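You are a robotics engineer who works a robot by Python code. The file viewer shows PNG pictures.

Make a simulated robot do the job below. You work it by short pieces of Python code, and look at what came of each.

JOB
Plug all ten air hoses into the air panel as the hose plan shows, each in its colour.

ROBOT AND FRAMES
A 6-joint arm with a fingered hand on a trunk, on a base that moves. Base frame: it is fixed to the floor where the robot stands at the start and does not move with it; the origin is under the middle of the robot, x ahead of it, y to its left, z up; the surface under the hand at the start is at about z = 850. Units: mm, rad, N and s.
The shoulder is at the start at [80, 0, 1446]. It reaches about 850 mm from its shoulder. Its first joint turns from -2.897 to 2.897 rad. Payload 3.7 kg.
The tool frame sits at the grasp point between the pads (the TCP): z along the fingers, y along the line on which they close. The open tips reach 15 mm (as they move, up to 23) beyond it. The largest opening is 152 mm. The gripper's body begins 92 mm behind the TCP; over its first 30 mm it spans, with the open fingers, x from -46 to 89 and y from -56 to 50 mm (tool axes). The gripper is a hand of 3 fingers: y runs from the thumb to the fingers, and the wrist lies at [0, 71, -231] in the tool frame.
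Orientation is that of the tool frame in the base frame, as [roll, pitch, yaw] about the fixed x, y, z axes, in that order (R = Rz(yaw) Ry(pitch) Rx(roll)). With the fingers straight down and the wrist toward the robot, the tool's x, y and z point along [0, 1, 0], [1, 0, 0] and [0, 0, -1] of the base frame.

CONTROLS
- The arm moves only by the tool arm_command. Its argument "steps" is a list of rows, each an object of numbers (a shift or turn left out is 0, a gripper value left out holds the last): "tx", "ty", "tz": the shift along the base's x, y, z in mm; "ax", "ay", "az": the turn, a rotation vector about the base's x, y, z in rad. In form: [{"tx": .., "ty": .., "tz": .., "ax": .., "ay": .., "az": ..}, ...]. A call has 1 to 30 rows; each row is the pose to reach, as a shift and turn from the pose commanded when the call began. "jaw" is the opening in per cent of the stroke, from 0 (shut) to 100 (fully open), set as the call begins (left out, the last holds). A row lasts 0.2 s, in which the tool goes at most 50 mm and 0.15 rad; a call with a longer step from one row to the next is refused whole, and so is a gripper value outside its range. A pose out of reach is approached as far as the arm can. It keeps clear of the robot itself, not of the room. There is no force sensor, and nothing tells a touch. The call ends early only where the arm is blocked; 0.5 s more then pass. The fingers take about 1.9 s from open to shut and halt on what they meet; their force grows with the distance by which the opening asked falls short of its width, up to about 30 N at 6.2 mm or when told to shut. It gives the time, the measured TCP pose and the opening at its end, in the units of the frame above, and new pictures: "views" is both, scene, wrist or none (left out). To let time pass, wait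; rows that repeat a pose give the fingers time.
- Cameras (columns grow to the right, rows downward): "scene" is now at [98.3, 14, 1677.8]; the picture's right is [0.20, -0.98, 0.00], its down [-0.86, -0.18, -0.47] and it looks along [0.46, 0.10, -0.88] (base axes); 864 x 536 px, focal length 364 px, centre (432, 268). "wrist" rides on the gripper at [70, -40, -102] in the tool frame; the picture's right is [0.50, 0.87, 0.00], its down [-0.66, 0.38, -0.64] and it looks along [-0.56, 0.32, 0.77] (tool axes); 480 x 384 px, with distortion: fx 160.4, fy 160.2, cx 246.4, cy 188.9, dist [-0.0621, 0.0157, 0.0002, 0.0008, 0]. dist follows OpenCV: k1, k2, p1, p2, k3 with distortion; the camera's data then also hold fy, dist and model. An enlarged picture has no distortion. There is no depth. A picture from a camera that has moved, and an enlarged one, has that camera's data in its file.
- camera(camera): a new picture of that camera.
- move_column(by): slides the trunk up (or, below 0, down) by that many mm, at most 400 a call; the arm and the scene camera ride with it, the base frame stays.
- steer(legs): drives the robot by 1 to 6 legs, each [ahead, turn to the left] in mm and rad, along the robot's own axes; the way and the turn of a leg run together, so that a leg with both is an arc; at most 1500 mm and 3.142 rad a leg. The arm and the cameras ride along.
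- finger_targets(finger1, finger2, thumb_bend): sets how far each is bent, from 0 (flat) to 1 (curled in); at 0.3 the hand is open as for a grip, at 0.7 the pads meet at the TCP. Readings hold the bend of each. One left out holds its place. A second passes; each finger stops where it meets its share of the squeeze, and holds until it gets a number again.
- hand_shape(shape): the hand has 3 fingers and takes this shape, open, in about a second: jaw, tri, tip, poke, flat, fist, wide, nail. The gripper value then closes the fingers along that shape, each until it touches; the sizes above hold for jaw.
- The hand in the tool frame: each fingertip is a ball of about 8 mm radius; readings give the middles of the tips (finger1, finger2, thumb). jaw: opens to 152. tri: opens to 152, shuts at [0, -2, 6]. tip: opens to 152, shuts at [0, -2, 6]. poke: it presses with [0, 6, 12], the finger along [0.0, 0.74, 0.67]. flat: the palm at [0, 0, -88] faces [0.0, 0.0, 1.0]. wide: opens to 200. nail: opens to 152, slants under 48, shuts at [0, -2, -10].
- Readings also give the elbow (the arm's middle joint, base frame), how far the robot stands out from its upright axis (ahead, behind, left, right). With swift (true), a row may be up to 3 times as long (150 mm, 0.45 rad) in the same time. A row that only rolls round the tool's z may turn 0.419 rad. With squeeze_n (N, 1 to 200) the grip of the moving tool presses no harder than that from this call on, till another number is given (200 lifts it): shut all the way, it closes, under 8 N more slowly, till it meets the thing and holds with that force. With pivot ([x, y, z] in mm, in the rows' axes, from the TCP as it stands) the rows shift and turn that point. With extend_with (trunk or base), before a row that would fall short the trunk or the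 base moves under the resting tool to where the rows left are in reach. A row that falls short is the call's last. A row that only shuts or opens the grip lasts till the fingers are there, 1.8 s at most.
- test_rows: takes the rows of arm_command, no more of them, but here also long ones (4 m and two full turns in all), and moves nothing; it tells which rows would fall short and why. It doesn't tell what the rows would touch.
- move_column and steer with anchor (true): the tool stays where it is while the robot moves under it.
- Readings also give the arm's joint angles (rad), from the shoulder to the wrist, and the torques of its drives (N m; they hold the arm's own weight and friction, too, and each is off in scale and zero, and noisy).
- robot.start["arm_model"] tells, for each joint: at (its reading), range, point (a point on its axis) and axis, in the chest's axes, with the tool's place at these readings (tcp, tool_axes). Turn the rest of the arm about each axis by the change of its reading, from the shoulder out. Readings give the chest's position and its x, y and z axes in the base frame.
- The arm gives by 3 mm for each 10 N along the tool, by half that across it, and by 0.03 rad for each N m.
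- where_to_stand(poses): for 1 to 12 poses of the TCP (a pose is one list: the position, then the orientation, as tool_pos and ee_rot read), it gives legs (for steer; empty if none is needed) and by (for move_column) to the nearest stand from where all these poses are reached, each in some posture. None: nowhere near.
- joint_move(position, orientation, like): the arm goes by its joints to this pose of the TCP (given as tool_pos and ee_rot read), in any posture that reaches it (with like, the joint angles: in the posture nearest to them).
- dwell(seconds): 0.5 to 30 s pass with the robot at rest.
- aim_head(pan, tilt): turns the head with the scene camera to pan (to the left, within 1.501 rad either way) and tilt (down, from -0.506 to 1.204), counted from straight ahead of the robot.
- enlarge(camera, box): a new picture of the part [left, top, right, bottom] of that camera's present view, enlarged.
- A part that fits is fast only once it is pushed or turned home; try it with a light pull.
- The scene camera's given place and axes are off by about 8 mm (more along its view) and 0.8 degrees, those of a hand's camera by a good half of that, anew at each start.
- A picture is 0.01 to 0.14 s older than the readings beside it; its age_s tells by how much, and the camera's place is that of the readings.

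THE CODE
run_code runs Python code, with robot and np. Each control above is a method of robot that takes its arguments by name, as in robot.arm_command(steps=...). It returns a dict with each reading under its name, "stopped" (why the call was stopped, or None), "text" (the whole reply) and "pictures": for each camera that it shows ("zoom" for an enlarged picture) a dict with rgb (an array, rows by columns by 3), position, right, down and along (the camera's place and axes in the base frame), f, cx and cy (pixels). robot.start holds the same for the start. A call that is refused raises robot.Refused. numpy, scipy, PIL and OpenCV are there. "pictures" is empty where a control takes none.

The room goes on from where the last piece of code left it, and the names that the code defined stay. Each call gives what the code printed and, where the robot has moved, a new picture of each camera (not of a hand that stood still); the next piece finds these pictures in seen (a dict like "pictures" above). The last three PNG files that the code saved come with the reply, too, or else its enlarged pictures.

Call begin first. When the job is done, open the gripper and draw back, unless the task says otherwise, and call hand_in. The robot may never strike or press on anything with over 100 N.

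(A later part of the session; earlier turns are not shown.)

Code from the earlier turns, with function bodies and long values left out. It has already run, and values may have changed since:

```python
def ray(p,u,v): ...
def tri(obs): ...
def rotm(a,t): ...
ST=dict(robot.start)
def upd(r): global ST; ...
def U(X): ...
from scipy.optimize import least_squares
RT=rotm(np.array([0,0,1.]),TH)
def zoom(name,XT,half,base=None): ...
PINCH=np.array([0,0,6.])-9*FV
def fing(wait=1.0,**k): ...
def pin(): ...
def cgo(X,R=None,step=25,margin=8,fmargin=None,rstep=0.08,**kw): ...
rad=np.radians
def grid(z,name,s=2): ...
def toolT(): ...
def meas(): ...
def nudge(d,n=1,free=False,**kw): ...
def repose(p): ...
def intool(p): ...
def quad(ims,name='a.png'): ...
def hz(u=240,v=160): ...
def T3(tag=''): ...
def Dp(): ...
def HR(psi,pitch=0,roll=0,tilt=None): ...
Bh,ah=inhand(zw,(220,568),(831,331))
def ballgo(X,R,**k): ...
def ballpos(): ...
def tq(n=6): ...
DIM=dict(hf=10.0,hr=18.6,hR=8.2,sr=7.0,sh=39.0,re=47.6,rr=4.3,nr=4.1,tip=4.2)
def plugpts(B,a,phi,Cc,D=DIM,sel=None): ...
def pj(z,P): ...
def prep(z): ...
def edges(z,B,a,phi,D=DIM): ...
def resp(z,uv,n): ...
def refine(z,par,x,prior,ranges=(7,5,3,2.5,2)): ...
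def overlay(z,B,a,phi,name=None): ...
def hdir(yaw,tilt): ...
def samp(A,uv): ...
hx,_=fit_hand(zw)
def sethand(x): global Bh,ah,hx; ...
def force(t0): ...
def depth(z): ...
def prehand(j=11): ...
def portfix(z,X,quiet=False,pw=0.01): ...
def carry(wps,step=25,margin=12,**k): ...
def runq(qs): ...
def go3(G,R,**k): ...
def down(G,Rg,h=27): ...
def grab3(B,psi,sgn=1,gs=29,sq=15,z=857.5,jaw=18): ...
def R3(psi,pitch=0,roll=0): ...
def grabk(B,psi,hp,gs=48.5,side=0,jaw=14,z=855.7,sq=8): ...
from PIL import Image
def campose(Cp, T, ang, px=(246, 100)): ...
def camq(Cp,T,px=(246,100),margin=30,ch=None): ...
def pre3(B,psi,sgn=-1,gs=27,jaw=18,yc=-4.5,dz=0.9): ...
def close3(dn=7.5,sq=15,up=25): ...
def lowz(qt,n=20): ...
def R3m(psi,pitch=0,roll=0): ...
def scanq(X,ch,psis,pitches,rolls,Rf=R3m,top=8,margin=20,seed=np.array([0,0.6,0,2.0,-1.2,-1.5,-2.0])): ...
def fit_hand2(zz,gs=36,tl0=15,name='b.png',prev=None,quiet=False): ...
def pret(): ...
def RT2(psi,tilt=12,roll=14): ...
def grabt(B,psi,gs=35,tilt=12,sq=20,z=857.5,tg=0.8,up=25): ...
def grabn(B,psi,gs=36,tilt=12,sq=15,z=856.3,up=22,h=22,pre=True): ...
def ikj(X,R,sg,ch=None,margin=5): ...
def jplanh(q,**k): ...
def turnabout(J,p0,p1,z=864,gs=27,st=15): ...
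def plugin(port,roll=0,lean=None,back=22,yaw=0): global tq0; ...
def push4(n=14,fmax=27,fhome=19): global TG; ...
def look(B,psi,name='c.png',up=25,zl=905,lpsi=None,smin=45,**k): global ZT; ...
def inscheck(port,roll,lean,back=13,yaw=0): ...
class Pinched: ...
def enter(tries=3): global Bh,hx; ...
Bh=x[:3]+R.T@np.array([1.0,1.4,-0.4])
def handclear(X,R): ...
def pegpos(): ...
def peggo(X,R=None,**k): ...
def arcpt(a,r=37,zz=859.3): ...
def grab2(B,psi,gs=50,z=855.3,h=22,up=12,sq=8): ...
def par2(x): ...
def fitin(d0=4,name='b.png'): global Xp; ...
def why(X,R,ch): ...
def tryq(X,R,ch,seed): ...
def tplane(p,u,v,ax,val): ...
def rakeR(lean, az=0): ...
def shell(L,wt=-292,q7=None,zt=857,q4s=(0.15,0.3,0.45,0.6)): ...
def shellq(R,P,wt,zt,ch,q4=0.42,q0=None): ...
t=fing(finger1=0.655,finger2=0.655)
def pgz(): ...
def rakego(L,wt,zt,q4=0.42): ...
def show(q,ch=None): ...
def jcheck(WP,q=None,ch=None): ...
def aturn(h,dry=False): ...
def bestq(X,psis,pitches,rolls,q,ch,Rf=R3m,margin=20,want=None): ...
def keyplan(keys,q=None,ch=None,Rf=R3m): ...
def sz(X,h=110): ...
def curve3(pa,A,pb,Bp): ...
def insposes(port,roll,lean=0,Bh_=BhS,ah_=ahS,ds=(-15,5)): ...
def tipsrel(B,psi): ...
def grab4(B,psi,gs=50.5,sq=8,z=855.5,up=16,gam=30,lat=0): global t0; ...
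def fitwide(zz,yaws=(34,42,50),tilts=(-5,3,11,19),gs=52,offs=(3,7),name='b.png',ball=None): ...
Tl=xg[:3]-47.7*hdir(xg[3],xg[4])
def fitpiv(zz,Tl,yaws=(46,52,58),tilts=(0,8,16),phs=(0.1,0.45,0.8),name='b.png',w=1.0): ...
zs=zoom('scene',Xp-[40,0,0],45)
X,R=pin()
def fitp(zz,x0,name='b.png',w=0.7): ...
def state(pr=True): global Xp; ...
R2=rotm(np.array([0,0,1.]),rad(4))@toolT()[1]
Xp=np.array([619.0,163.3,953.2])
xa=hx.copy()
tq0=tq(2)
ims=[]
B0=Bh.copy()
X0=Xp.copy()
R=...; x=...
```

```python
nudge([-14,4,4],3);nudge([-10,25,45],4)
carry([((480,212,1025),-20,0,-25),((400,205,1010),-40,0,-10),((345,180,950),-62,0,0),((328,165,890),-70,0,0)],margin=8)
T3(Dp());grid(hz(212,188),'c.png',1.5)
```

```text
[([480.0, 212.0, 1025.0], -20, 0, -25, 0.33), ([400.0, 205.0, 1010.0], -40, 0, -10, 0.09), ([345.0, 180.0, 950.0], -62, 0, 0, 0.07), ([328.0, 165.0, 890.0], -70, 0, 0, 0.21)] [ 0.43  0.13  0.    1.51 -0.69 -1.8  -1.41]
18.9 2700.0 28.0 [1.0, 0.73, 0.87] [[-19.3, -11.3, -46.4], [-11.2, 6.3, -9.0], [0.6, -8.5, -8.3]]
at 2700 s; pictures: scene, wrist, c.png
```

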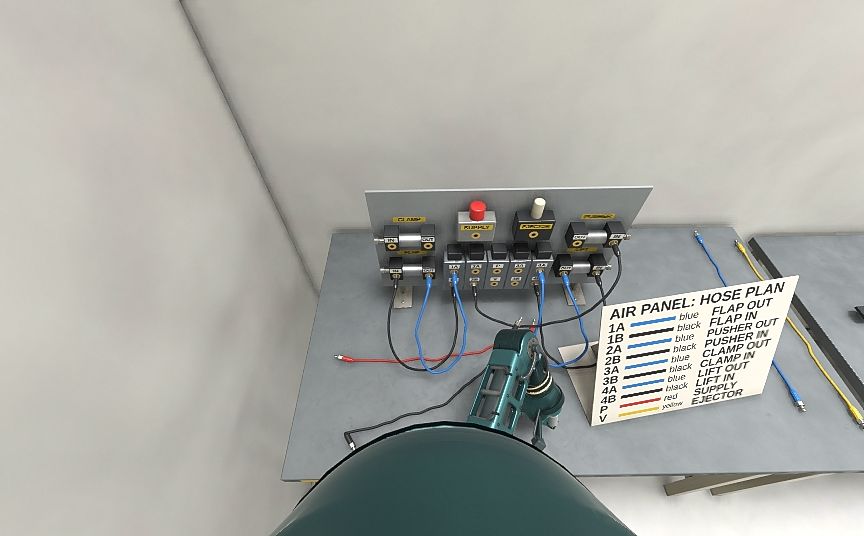

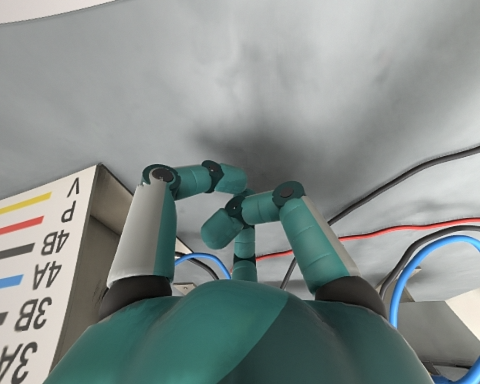

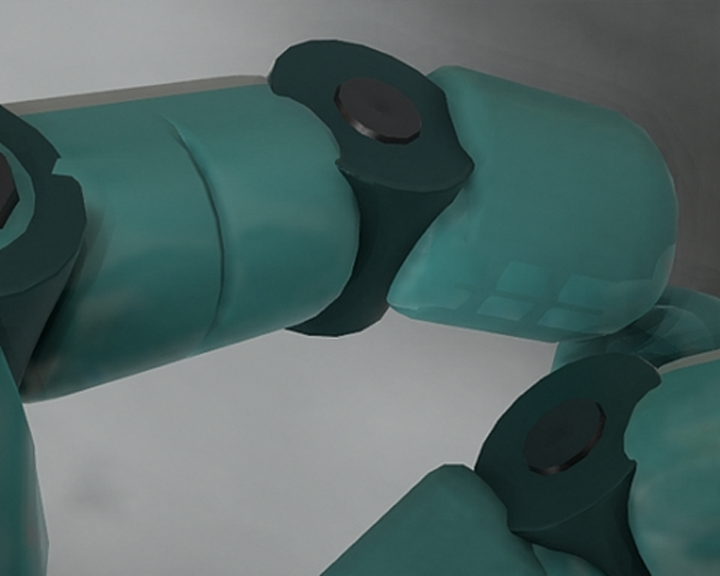

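```python
prehand(14);cgo([310,250,960],HR(-60,10,0,0),rstep=0.1)
zs=zoom('scene',np.array([470,210,920.]),80);grid(zs,'c.png',1)
```

```text
31.2 2703.8 27.6 [1.0, 0.71, 0.56] [[-18.1, -11.3, -47.1], [-16.6, 8.5, -9.1], [-0.4, -18.1, -9.8]]
Traceback (most recent call last):
  File "code450", line 1, in <module>
    prehand(14);cgo([310,250,960],HR(-60,10,0,0),rstep=0.1)
                ~~~^^^^^^^^^^^^^^^^^^^^^^^^^^^^^^^^^^^^^^^^
  File "code30", line 26, in cgo
    poses=cpath(X,R,step,rstep);qs=track(poses)
                                   ~~~~~^^^^^^^
  File "code30", line 14, in track
    assert e<1.0,('unreachable',p.round(),q2.round(2),e)
           ^^^^^
AssertionError: ('unreachable', array([307., 254., 949.]), array([ 0.07, -0.09,  0.  ,  1.99, -0.86, -2.01, -1.4 ]), np.float64(2.377016956193692))
at 2704 s; pictures: scene, wrist
```

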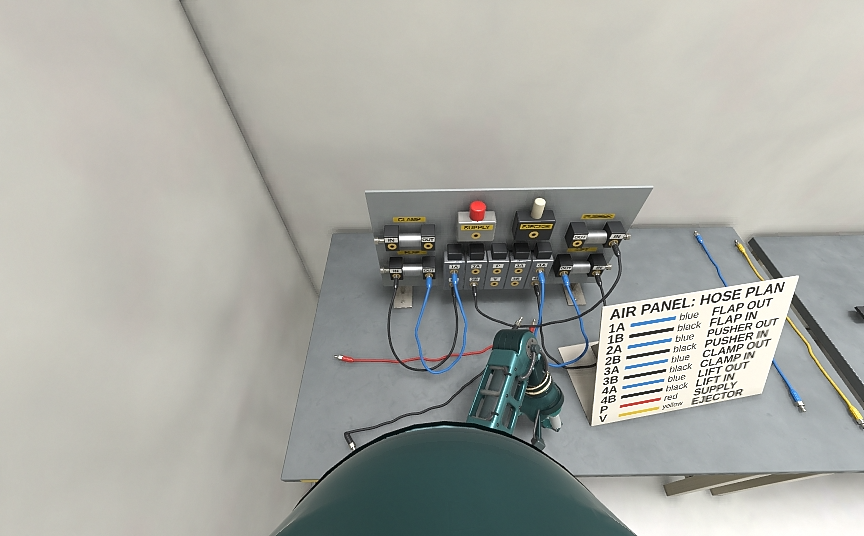

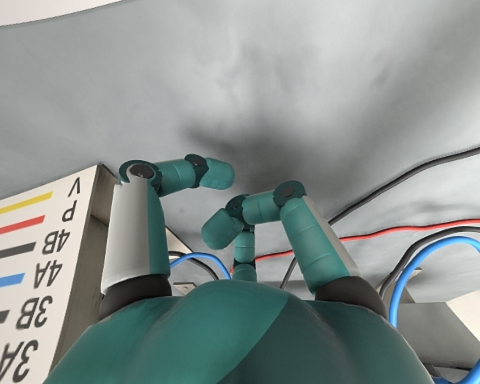

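```python
carry([((345,180,960),-62,0,0),((400,200,1020),-45,0,-5),((450,205,1030),-40,0,-5)],margin=8)
zw1=repose(zoom('wrist',np.array([500,200,935.]),80));grid(zw1,'c.png',1.5)
zs=zoom('scene',np.array([470,210,920.]),80);grid(zs,'b.png',1)
```

```text
[([345.0, 180.0, 960.0], -62, 0, 0, 0.06), ([400.0, 200.0, 1020.0], -45, 0, -5, 0.03), ([450.0, 205.0, 1030.0], -40, 0, -5, 0.09)] [ 0.18  0.4   0.    1.63 -0.84 -1.92 -1.94]
at 2706 s; pictures: scene, wrist, c.png, b.png
```

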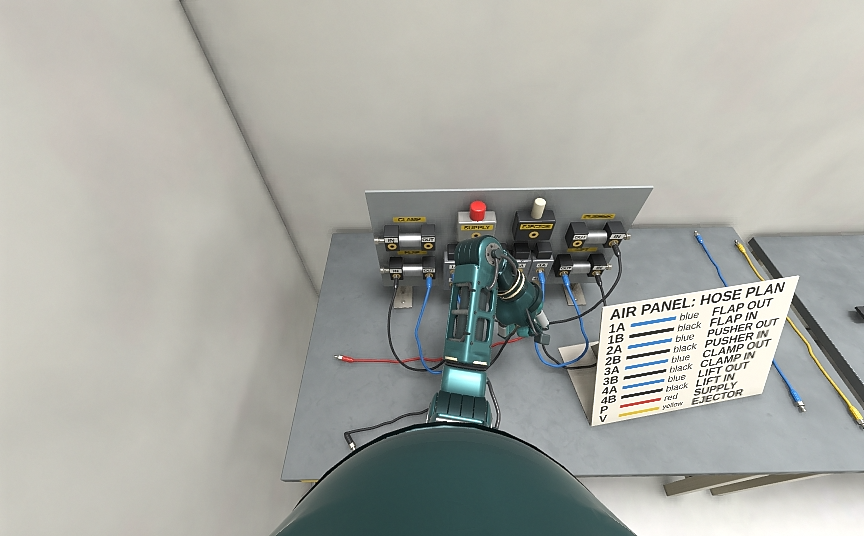

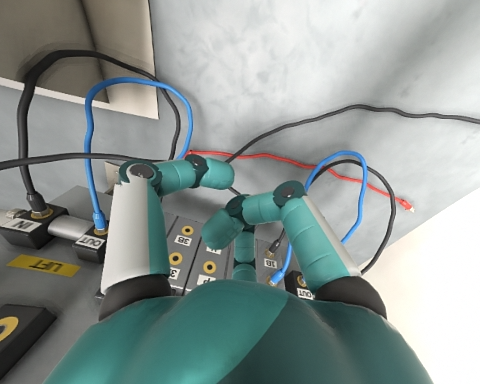

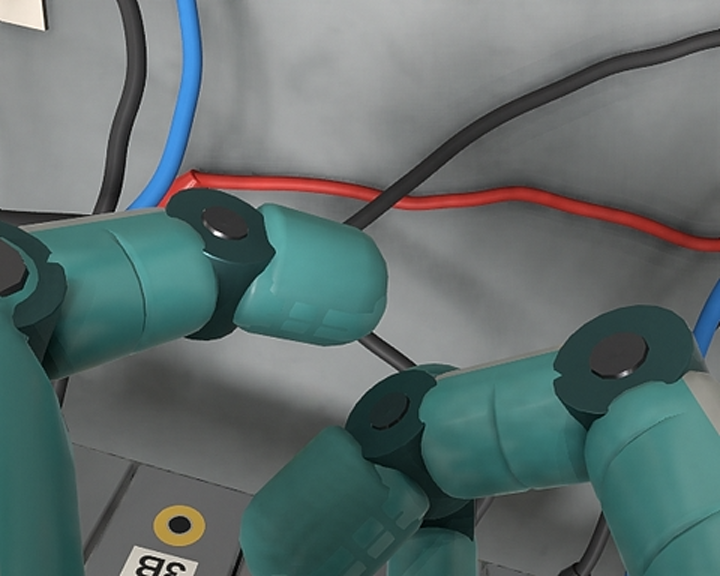

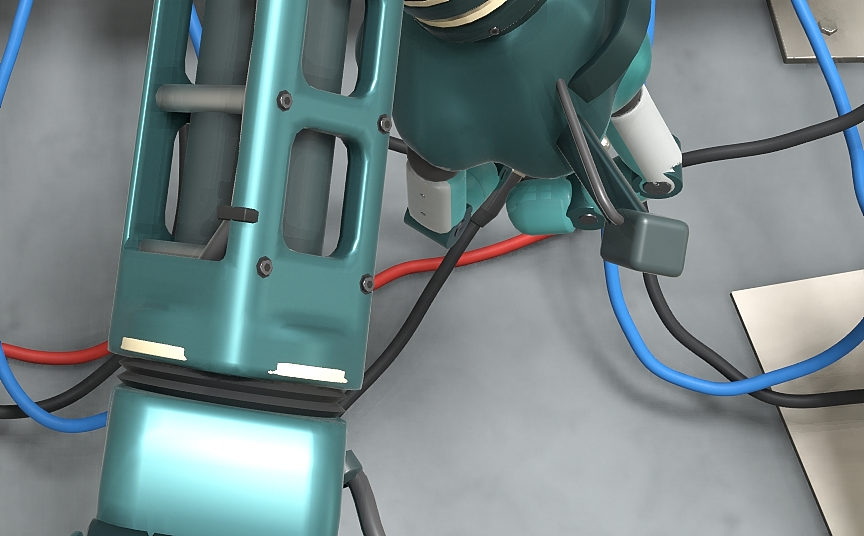

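```python
Pg=np.array([500,190,928.]);Rl=HR(-35,0,0,0)
cgo([520,225,1005],Rl,margin=8);upd(robot.dwell(seconds=0.5));zw1=repose(zoom('wrist',Pg,45));a=grid(zw1,'c.png',1.5)
cgo([520,250,975],Rl,margin=8);upd(robot.dwell(seconds=0.5));zw2=repose(zoom('wrist',Pg,45));b=grid(zw2,'b.png',1.5)
```

```text
at 2709 s; pictures: scene, wrist, c.png, b.png
```

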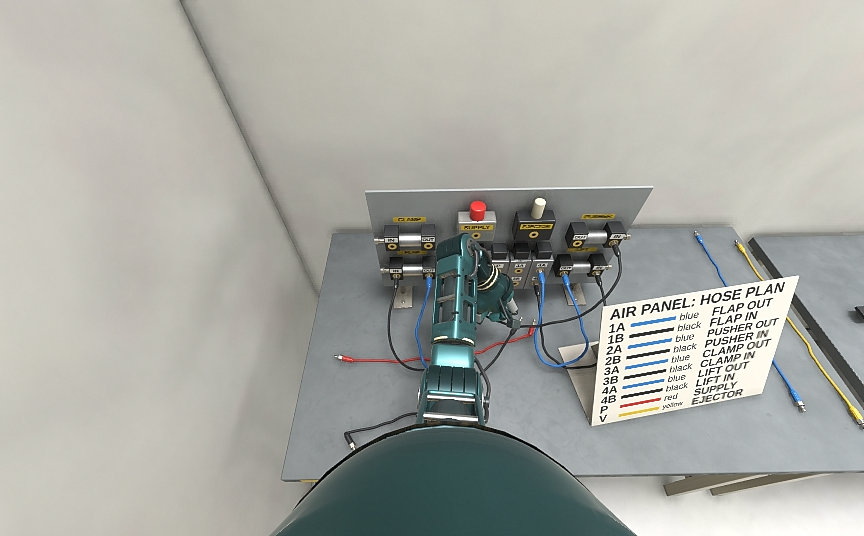

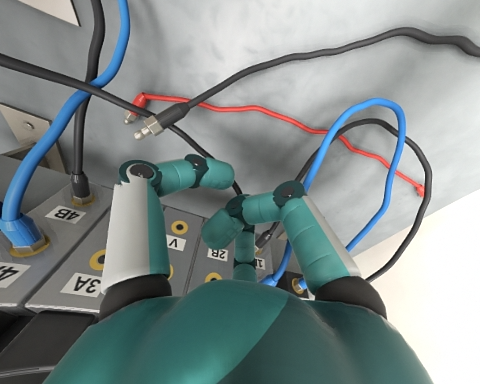

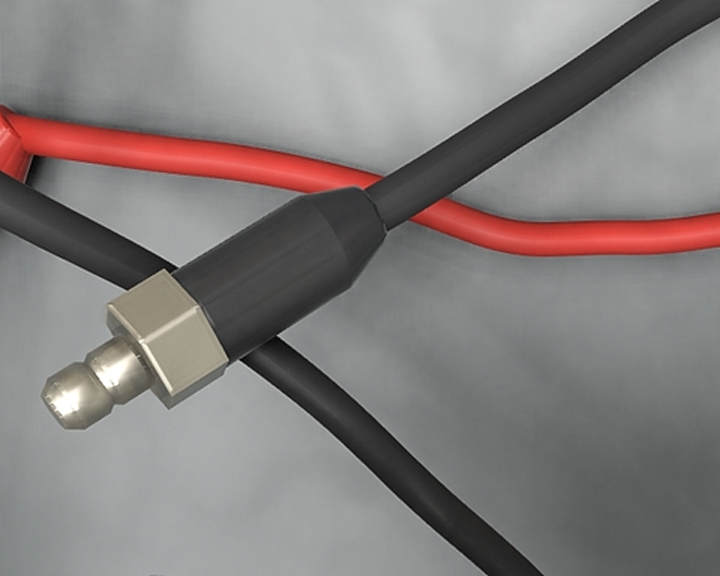

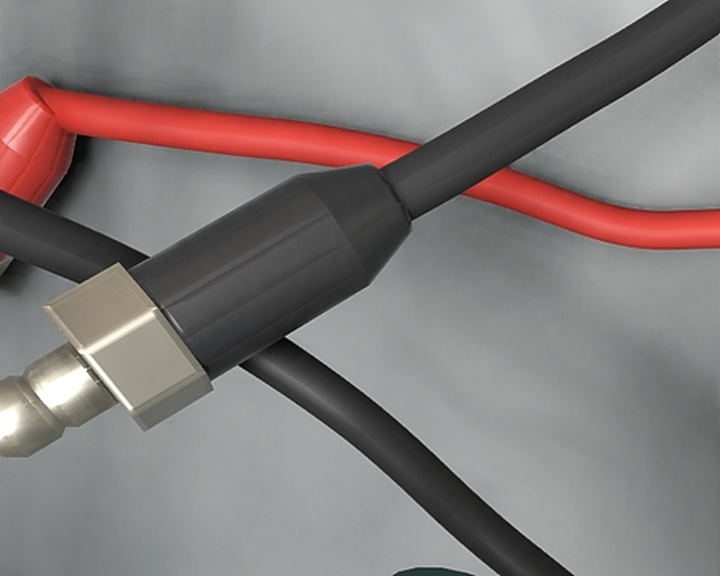

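```python
def intable(z):
    o=dict(z);o['position']=U(np.array(z['position']))
    for k in ('right','down','along'): o[k]=RT.T@np.array(z[k])
    return o
def pdir(ps,pt): return np.array([np.cos(ps)*np.cos(pt),np.sin(ps)*np.cos(pt),np.sin(pt)])
def refineN(zs,par,x,prior,ranges=(9,6,4,3,2)):
    for rg_ in ranges:
        dat=[]
        for z in zs:
            B,a,phi,D=par(x);uv,n,K,ok=edges(z,B,a,phi,D);ts=np.arange(-rg_,rg_+0.01,0.25)
            S=uv[:,None]+ts[None,:,None]*n[:,None];r=resp(z,S,np.repeat(n[:,None],len(ts),1))*np.exp(-0.5*(ts/rg_)**2*0.8)
            j=r.argmax(1);m=r.max(1);tg=uv+ts[j][:,None]*n
            wt=ok*(samp(z['occ'],tg)<0.3)*np.clip((m-1.0)/5,0,1)*(np.abs(ts[j])<rg_)*np.array([1,1,0.6,0.6,0.6])[K];dat.append((z,tg,n,wt))
        def f(x):
            B,a,phi,D=par(x);return np.concatenate([wt*((pj(z,plugpts(B,a,phi,z['position'],D)[0])-tg)*n).sum(1) for z,tg,n,wt in dat]+[prior(x)])
        x=least_squares(f,x,loss='soft_l1',f_scale=0.7,max_nfev=10).x
    wt=np.concatenate([d[3] for d in dat]);e=f(x)[:len(wt)];return x,float((wt*(np.abs(e)<np.maximum(wt,1e-3))).sum())
def fit3(views,B0,T0,name='a.png'):
    zs=[prep(intable(z)) for z in views];a0=(B0-T0)/np.linalg.norm(B0-T0);best=None
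    par=lambda x:(x[:3],pdir(x[3],x[4]),x[5],DIM)
    for ph in (0,0.26,0.52,0.79):
        x,s=refineN(zs,par,np.r_[B0,np.arctan2(a0[1],a0[0]),np.arcsin(a0[2]),ph],lambda x:(x[:3]-B0)/50,(14,9,6,4,3,2))
        if best is None or s>best[1]: best=(x,s)
    x,s=best;print('fit3',x[:3].round(1),np.degrees(x[3:5]).round(1),round(s))
    ims=[overlay(z,*par(x)[:3]) for z in zs];Image.fromarray(np.hstack(ims)).resize((640*len(ims),512)).save(name);return x
B0,e1=tri([(zw1,78/1.5,397/1.5),(zw2,15/1.5,415/1.5)]);T0,e2=tri([(zw1,374/1.5,208/1.5),(zw2,397/1.5,193/1.5)]);B0,T0=U(B0),U(T0);print(B0,T0,e1,e2,np.linalg.norm(B0-T0))
x3=fit3([zw1,zw2],B0,T0)
```

```text
[519.726 162.096 947.013] [491.117 187.197 918.355] [1.0, 1.0] [1.3, 1.3] 47.643439089155976
fit3 [518.6 161.2 949.5] [-42.6  39.5] 76
at 2709 s; pictures: a.png
```

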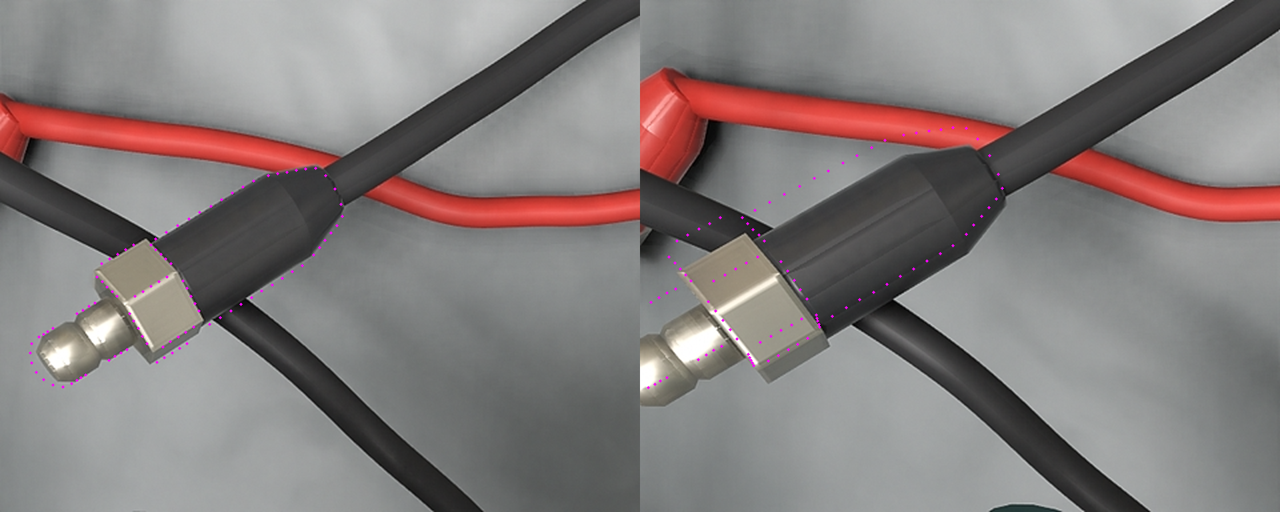

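```python
xa=fit3([zw1],B0,T0,'a.png');xb=fit3([zw2],B0+[0,0,0],T0,'b.png')
cgo([535,232,985],Rl,margin=8);upd(robot.dwell(seconds=1));zw3=repose(zoom('wrist',(B0+T0)/2,50));xc=fit3([zw3],B0,T0,'c.png');print((meas()-pin()[0]).round(1))
```

```text
fit3 [521.4 160.3 942.8] [-41.2  35.2] 76
fit3 [523.4 160.8 944.5] [-41.3  36.3] 75
fit3 [523.2 161.  944.6] [-41.1  35.5] 78
[-1.1  0.1 -0.4]
at 2711 s; pictures: scene, wrist, a.png, b.png, c.png
```

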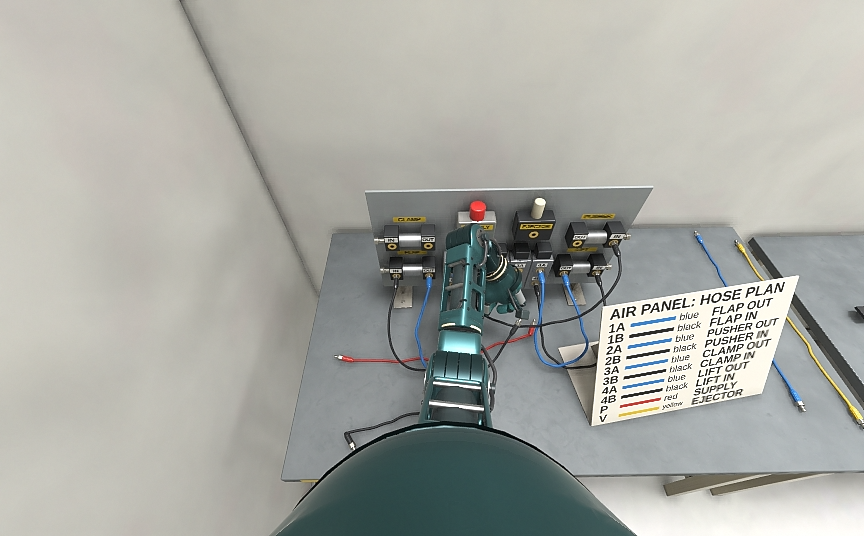

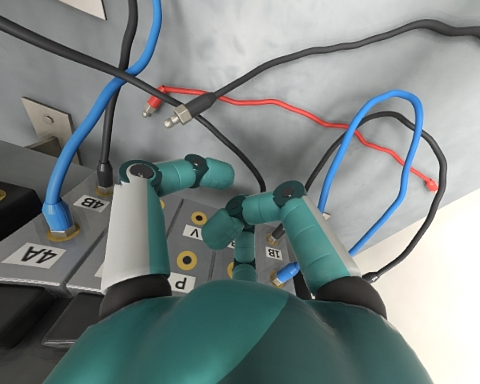

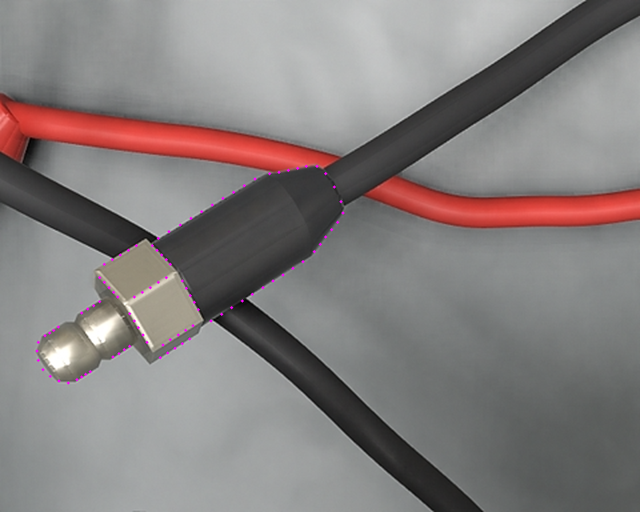

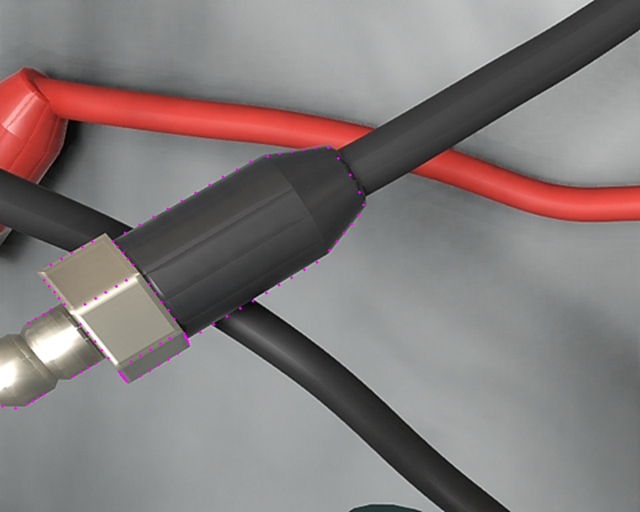

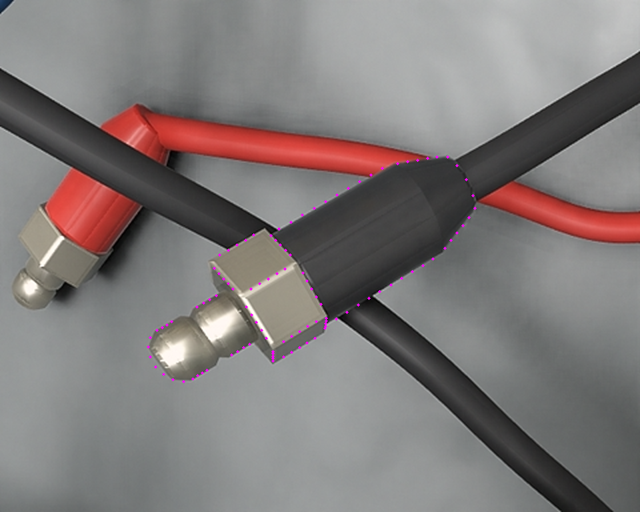

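```python
x3=(xb+xc)/2;B3=x3[:3];a3=pdir(x3[3],x3[4]);Rg=HR(np.degrees(x3[3]),np.degrees(x3[4]),0,0)
prehand(16);GP=np.array([-6.9,-4.0,-8.5])
G=B3-40.5*a3+Rg@(PINCH-GP);up=-Rg[:,2]
cgo(G+45*up+[0,0,15],Rg,margin=8,rstep=0.08);cgo(G+14*up,Rg,step=8,margin=8);upd(robot.dwell(seconds=0.5))
def handrel(B_,a_,name='b.png'):
    zz=repose(hz(218,192));x=fit3([zz],B_,B_-47.7*a_,name);p,R=toolT();Bt=R.T@(x[:3]-p);at=R.T@pdir(x[3],x[4]);t=np.array(ST['fingertips']);M=(t[1]+t[2])/2;Q=Bt+at*((M-Bt)@at);S=(t[1]-t[2])/np.linalg.norm(t[1]-t[2])
    print('in hand: gs %.1f lat %.1f z %.1f yaw %.1f tilt %.1f'%((Bt-M)@at,(Q-M)@S,(Q-M)[2],np.degrees(np.arctan2(-at[1],-at[0])),np.degrees(np.arcsin(at[2]))));return x
x4=handrel(B3,a3);print(np.round(ST['joint angles'],2))
```

```text
34.3 2715.1 27.9 [1.0, 0.7, 0.55] [[-19.3, -10.8, -47.6], [-18.1, 9.8, -10.1], [-0.2, -19.5, -10.5]]
fit3 [524.2 159.9 945. ] [-41.5  36.1] 54
in hand: gs 39.6 lat -0.1 z 16.5 yaw 30.3 tilt -0.2
[ 0.08  0.16  0.    1.38 -1.12 -1.32 -1.06]
at 2719 s; pictures: scene, wrist, b.png
```

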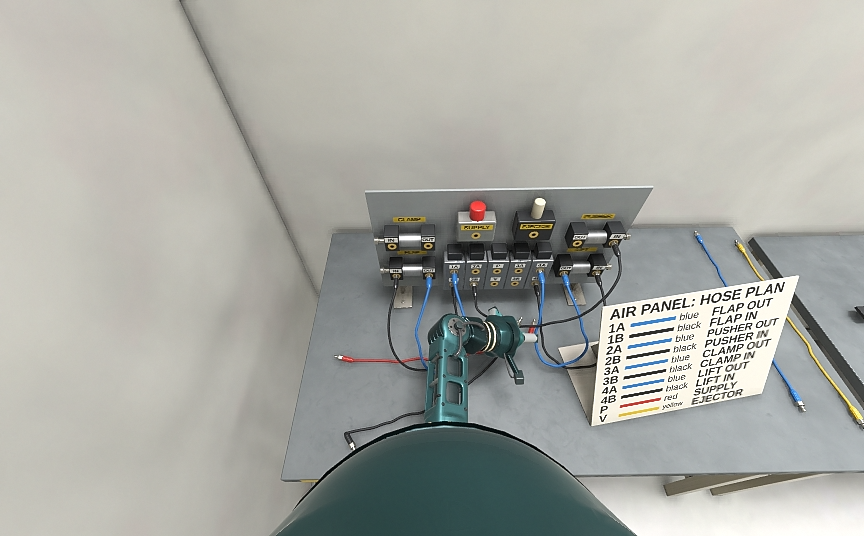

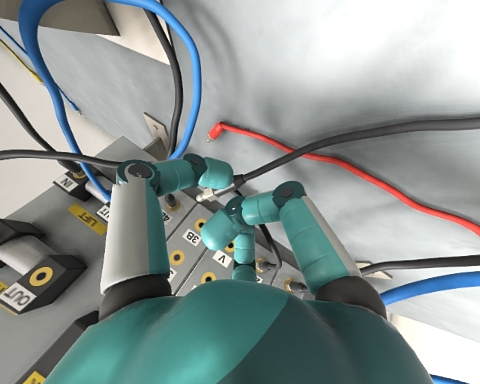

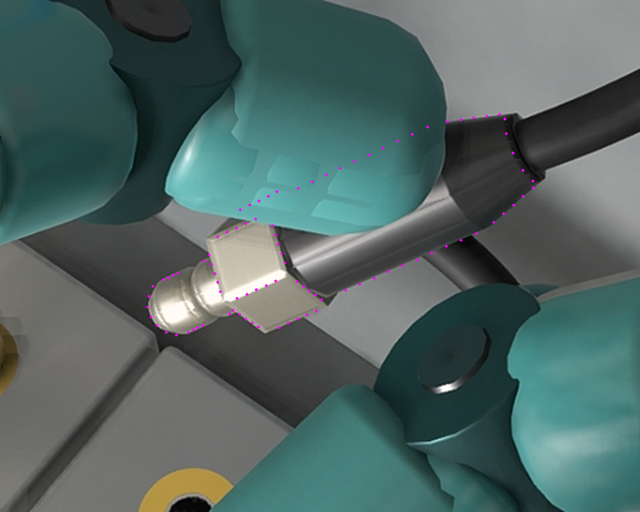

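```python
nudge(-15*up+1.5*a3,4);upd(robot.dwell(seconds=0.5));x5=handrel(x4[:3],a3)
```

```text
fit3 [509.1 165.3 947.8] [-37.8  25.8] 17
in hand: gs 25.2 lat -7.8 z -14.0 yaw 26.9 tilt 10.0
at 2721 s; pictures: scene, wrist, b.png
```

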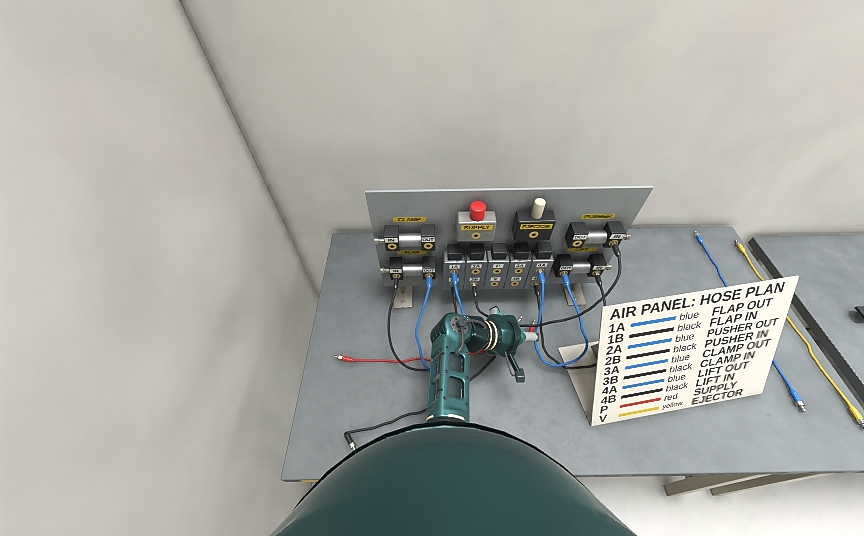

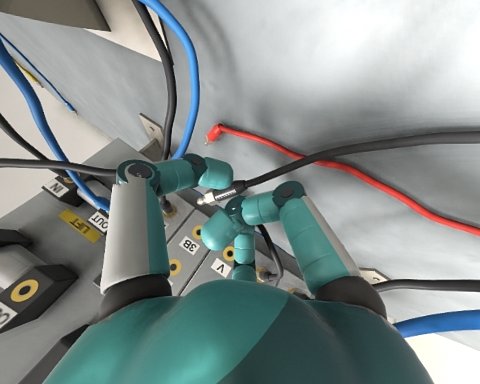

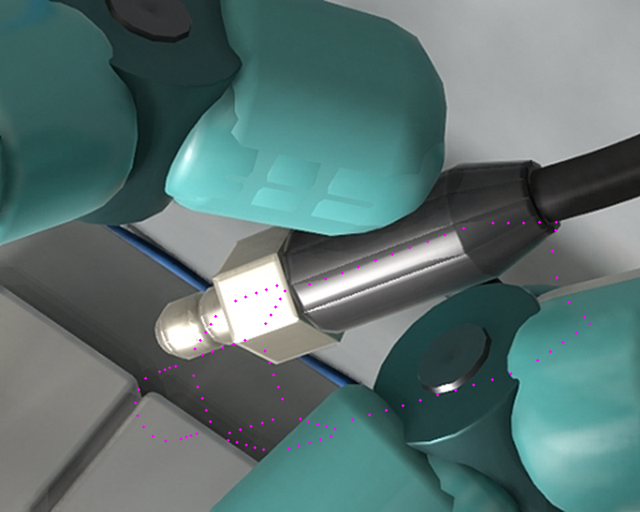

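```python
x5=handrel(x4[:3]-11*up,pdir(x4[3],x4[4]-0.06))
```

```text
fit3 [529.9 156.4 936.1] [-42.2  31.7] 62
in hand: gs 39.0 lat 1.3 z 9.7 yaw 30.8 tilt 4.2
at 2721 s; pictures: b.png
```

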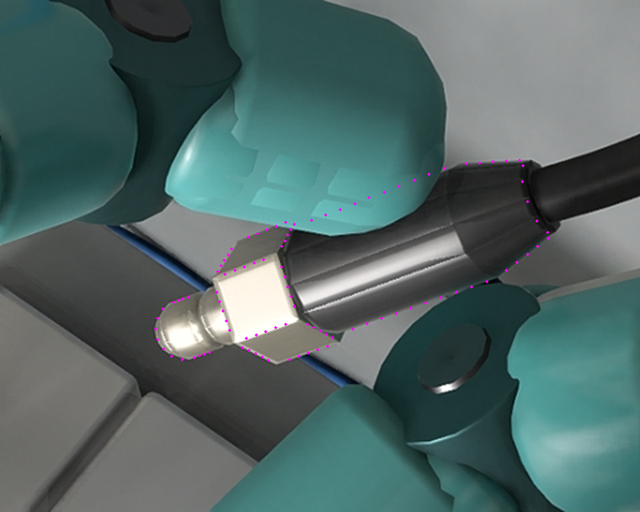

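```python
B3=(x4[:3]+x5[:3])/2;a3=pdir(x5[3],(x4[4]+x5[4])/2);Rg=rotm(a3,rad(25))@HR(np.degrees(x5[3]),np.degrees(np.arcsin(a3[2])),0,0);up=-Rg[:,2]
G=x4[:3]-39.5*pdir(x4[3],x4[4])+Rg@(PINCH-GP)
nudge(14*(-toolT()[1][:,2]),3);cgo(G+14*up,Rg,step=6,margin=8,rstep=0.06);upd(robot.dwell(seconds=0.7))
x6=handrel(x4[:3],pdir(x4[3],x4[4]),'a.png')
```

```text
fit3 [525.8 161.6 947.1] [-42.   40.3] 35
in hand: gs 36.9 lat 2.0 z 17.6 yaw 27.1 tilt -5.7
at 2725 s; pictures: scene, wrist, a.png
```

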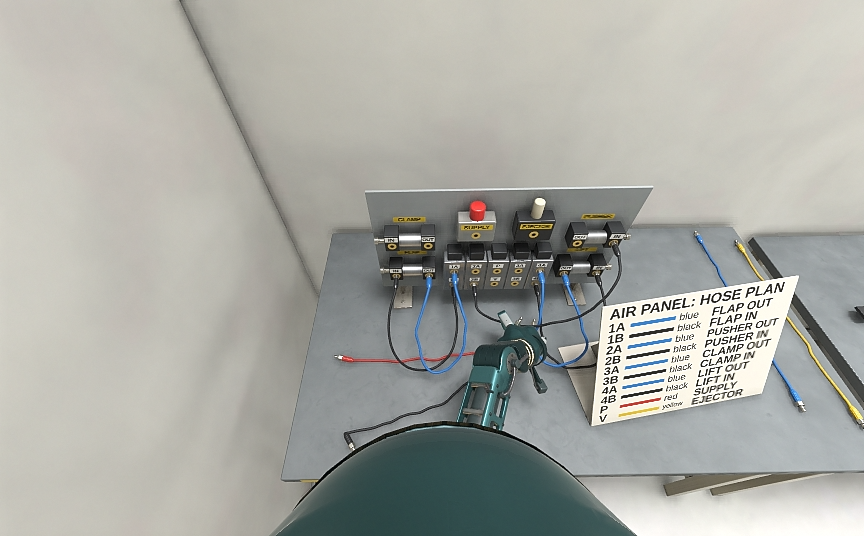

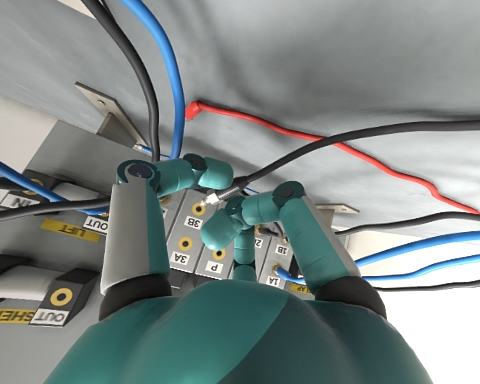

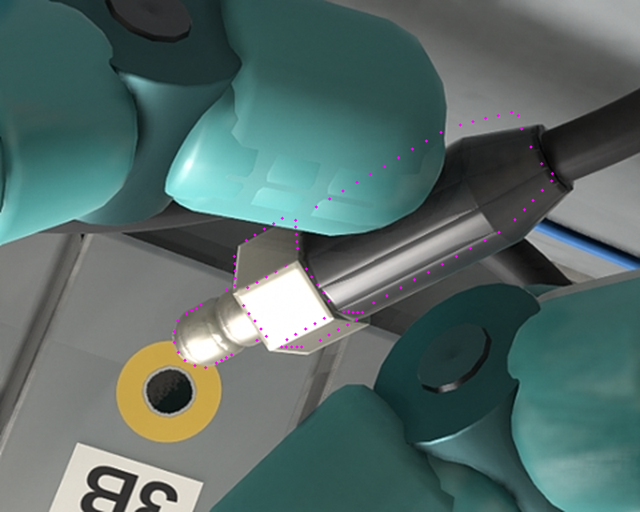

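```python
def fitpts(zz,b,t,name='b.png',dists=None):
    zt=intable(zz);o,db=ray(zt,*b);_,dt=ray(zt,*t);z=prep(zt);par=lambda x:(x[:3],pdir(x[3],x[4]),x[5],DIM);res=[]
    for L in dists:
        B0=o+db*L;c=(B0-o)@dt;disc=c*c-L*L+47.7**2
        if disc<0: disc=0
        for sg in (-1,1):
            T0=o+dt*(c+sg*np.sqrt(disc));a0=(B0-T0)/np.linalg.norm(B0-T0)
            if a0@aprior<0.85: continue
            for ph in (0.1,0.45,0.8):
                x,s=refineN([z],par,np.r_[B0,np.arctan2(a0[1],a0[0]),np.arcsin(a0[2]),ph],lambda x:(x[:3]-B0)/50,(9,6,4,3,2));res.append((s,x))
    s,x=max(res,key=lambda a:a[0]);Image.fromarray(overlay(z,*par(x)[:3])).resize((640,512)).save(name);print('fit',x[:3].round(1),np.degrees(x[3:5]).round(1),round(s));return x
def relprint(x):
    p,R=toolT();Bt=R.T@(x[:3]-p);at=R.T@pdir(x[3],x[4]);t=np.array(ST['fingertips']);M=(t[1]+t[2])/2;Q=Bt+at*((M-Bt)@at);S=(t[1]-t[2])/np.linalg.norm(t[1]-t[2])
    print('in hand: gs %.1f lat %.1f z %.1f yaw %.1f tilt %.1f'%((Bt-M)@at,(Q-M)@S,(Q-M)[2],np.degrees(np.arctan2(-at[1],-at[0])),np.degrees(np.arcsin(at[2]))));return R@(Q-M)
aprior=a3;zz=repose(hz(218,192));x6=fitpts(zz,np.array([200,335])/1.333,np.array([556,157])/1.333,dists=(145,150,155,160));dq=relprint(x6)
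```

```text
fit [522.5 161.4 947.3] [-41.6  36.7] 66
in hand: gs 36.1 lat 1.1 z 13.0 yaw 28.3 tilt -2.3
at 2725 s; pictures: b.png
```

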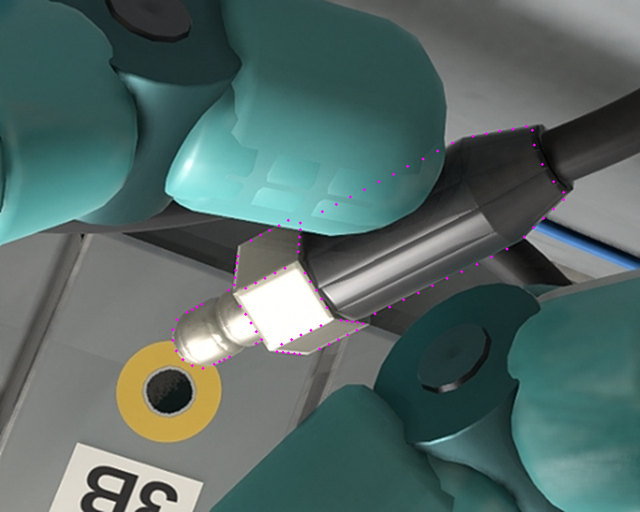

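```python
a3=pdir(x6[3],x6[4]);nudge(dq*(12/13)-2.0*a3,4);upd(robot.dwell(seconds=0.5))
zz=repose(hz(218,192));res=[]
for sink in (0,4,8):
    x=fit3([zz],x6[:3]-sink*up,x6[:3]-sink*up-47.7*a3,'s%d.png'%sink);relprint(x);res.append(x)
```

```text
fit3 [520.4 161.  946.6] [-39.7  35.3] 59
in hand: gs 36.6 lat -1.9 z -1.1 yaw 27.6 tilt -0.5
fit3 [521.9 161.1 946.7] [-40.   35.7] 61
in hand: gs 37.6 lat -1.1 z 0.2 yaw 27.6 tilt -0.9
fit3 [524.5 160.4 942. ] [-35.1  34.8] 23
in hand: gs 36.8 lat -4.3 z 3.9 yaw 24.2 tilt 1.4
at 2726 s; pictures: scene, wrist, s0.png, s4.png, s8.png
```

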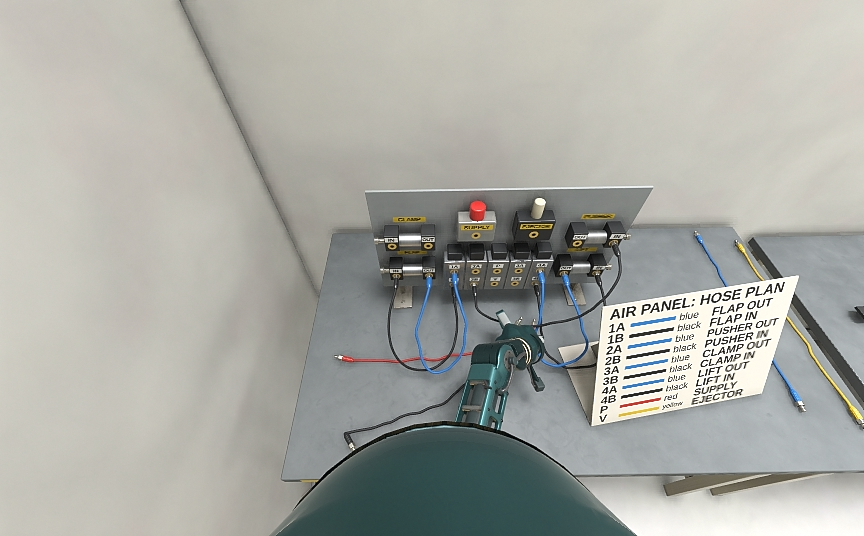

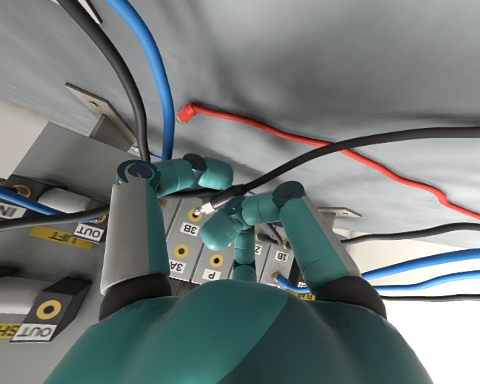

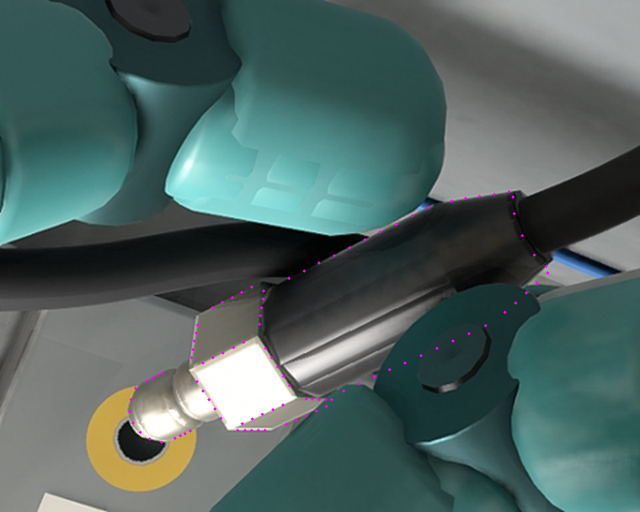

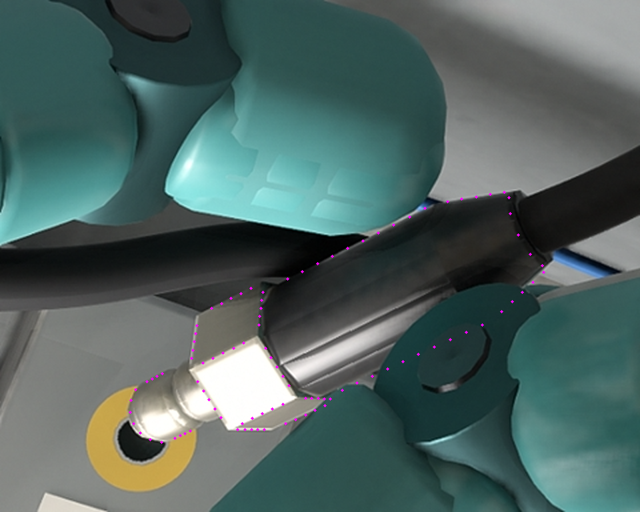

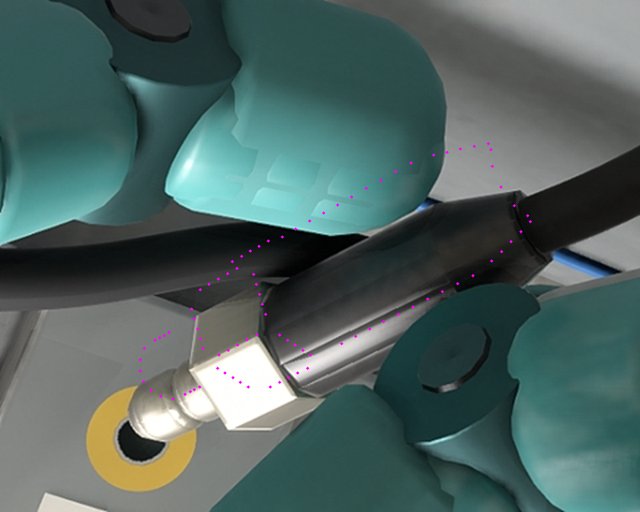

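```python
nudge(2.0*up-1.0*a3)
ims=[hz(218,192)['rgb']]
upd(robot.arm_command(steps=[{'tz':0.01}],jaw=0,squeeze_n=15));T3(Dp());ims.append(hz(218,192)['rgb'])
for i in range(4):
    fing(finger1=1.0,wait=0)
    if ST['bend'][0]>0.98: break
T3(Dp());ims.append(hz(218,192)['rgb']);nudge([-5,5,25],3);T3(Dp());zz=hz(218,192);ims.append(zz['rgb']);quad(ims);s=fit_hand2(zz,39,0)
```

```text
22.0 2728.1 3.6 [0.81, 0.74, 0.6] [[-2.9, -1.9, -15.6], [-11.2, 6.0, -12.1], [-0.1, -12.8, -9.8]]
15.5 2730.4 27.8 [1.0, 0.74, 0.88] [[-19.2, -11.2, -47.3], [-9.0, 4.8, -8.5], [0.2, -7.6, -9.1]]
15.5 2731.5 27.8 [1.0, 0.74, 0.88] [[-19.2, -11.2, -47.3], [-9.0, 4.8, -8.5], [0.2, -7.6, -9.1]]
hand fit [-38.7 -24.8  -8.3] yaw 35.9 tilt 6.9 gs 41.3 off [-1.1  0.6 -4.5] score 11
at 2731 s; pictures: scene, wrist, a.png, b.png
```

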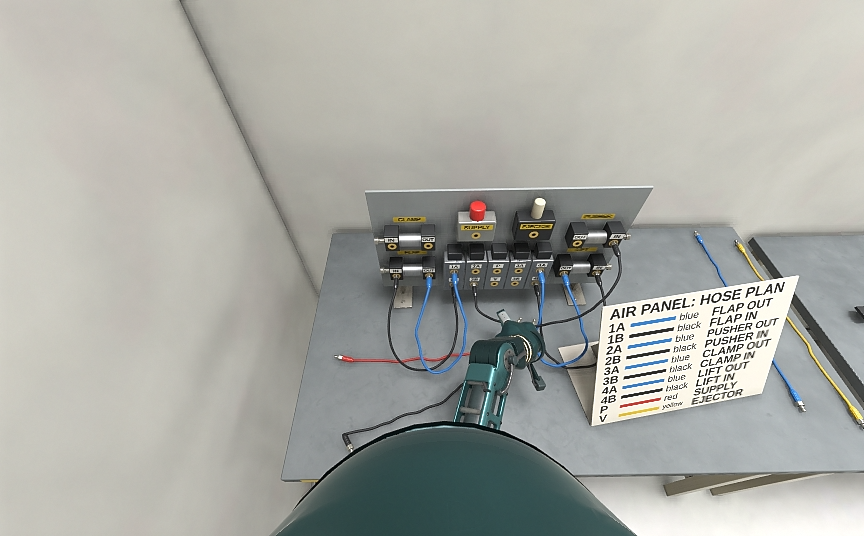

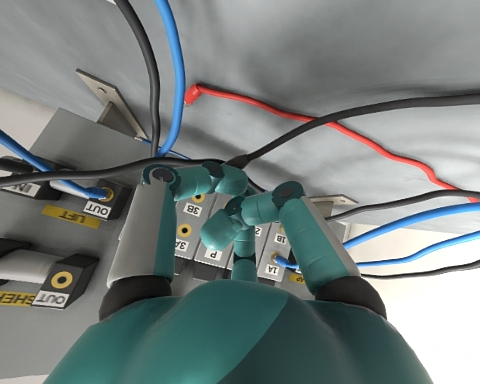

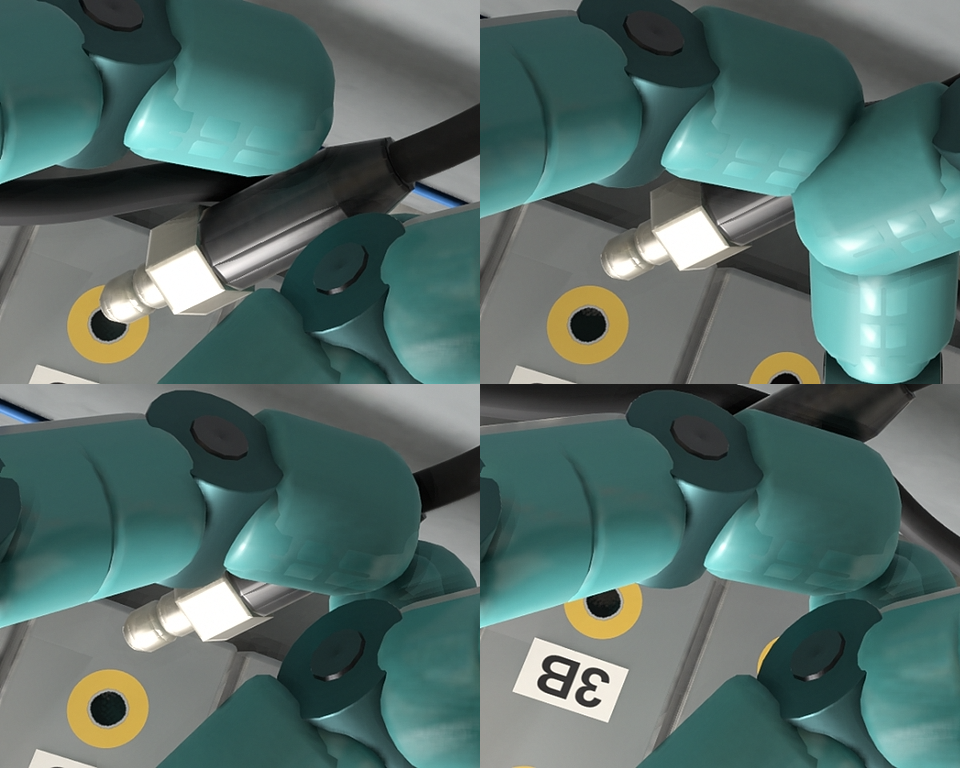

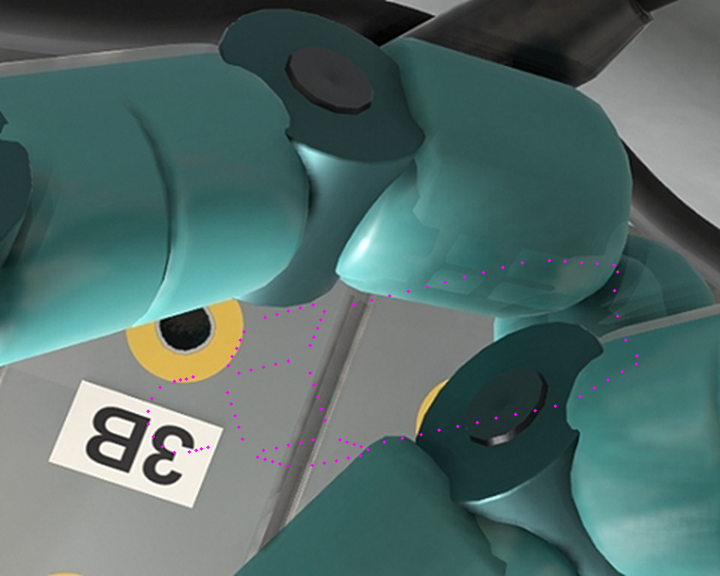

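```python
nudge([-10,10,25],3)
for b in (0.45,0.55,0.6,0.64,0.68,0.72,0.76):
    t=fing(finger2=b,thumb_bend=b,wait=0.3);print(b,t[1],t[2],ST['bend'],Dp())
t=fing(finger2=0.6,thumb_bend=0.6,wait=0.3);print(t,ST['bend'],Dp())
```

```text
Traceback (most recent call last):
  File "code462", line 3, in <module>
    t=fing(finger2=b,thumb_bend=b,wait=0.3);print(b,t[1],t[2],ST['bend'],Dp())
  File "code28", line 3, in fing
    if wait: r=upd(robot.dwell(seconds=wait))
                   ~~~~~~~~~~~^^^^^^^^^^^^^^
Refused: 0.3 is not a number from 0.5 to 30
at 2734 s; pictures: scene, wrist
```

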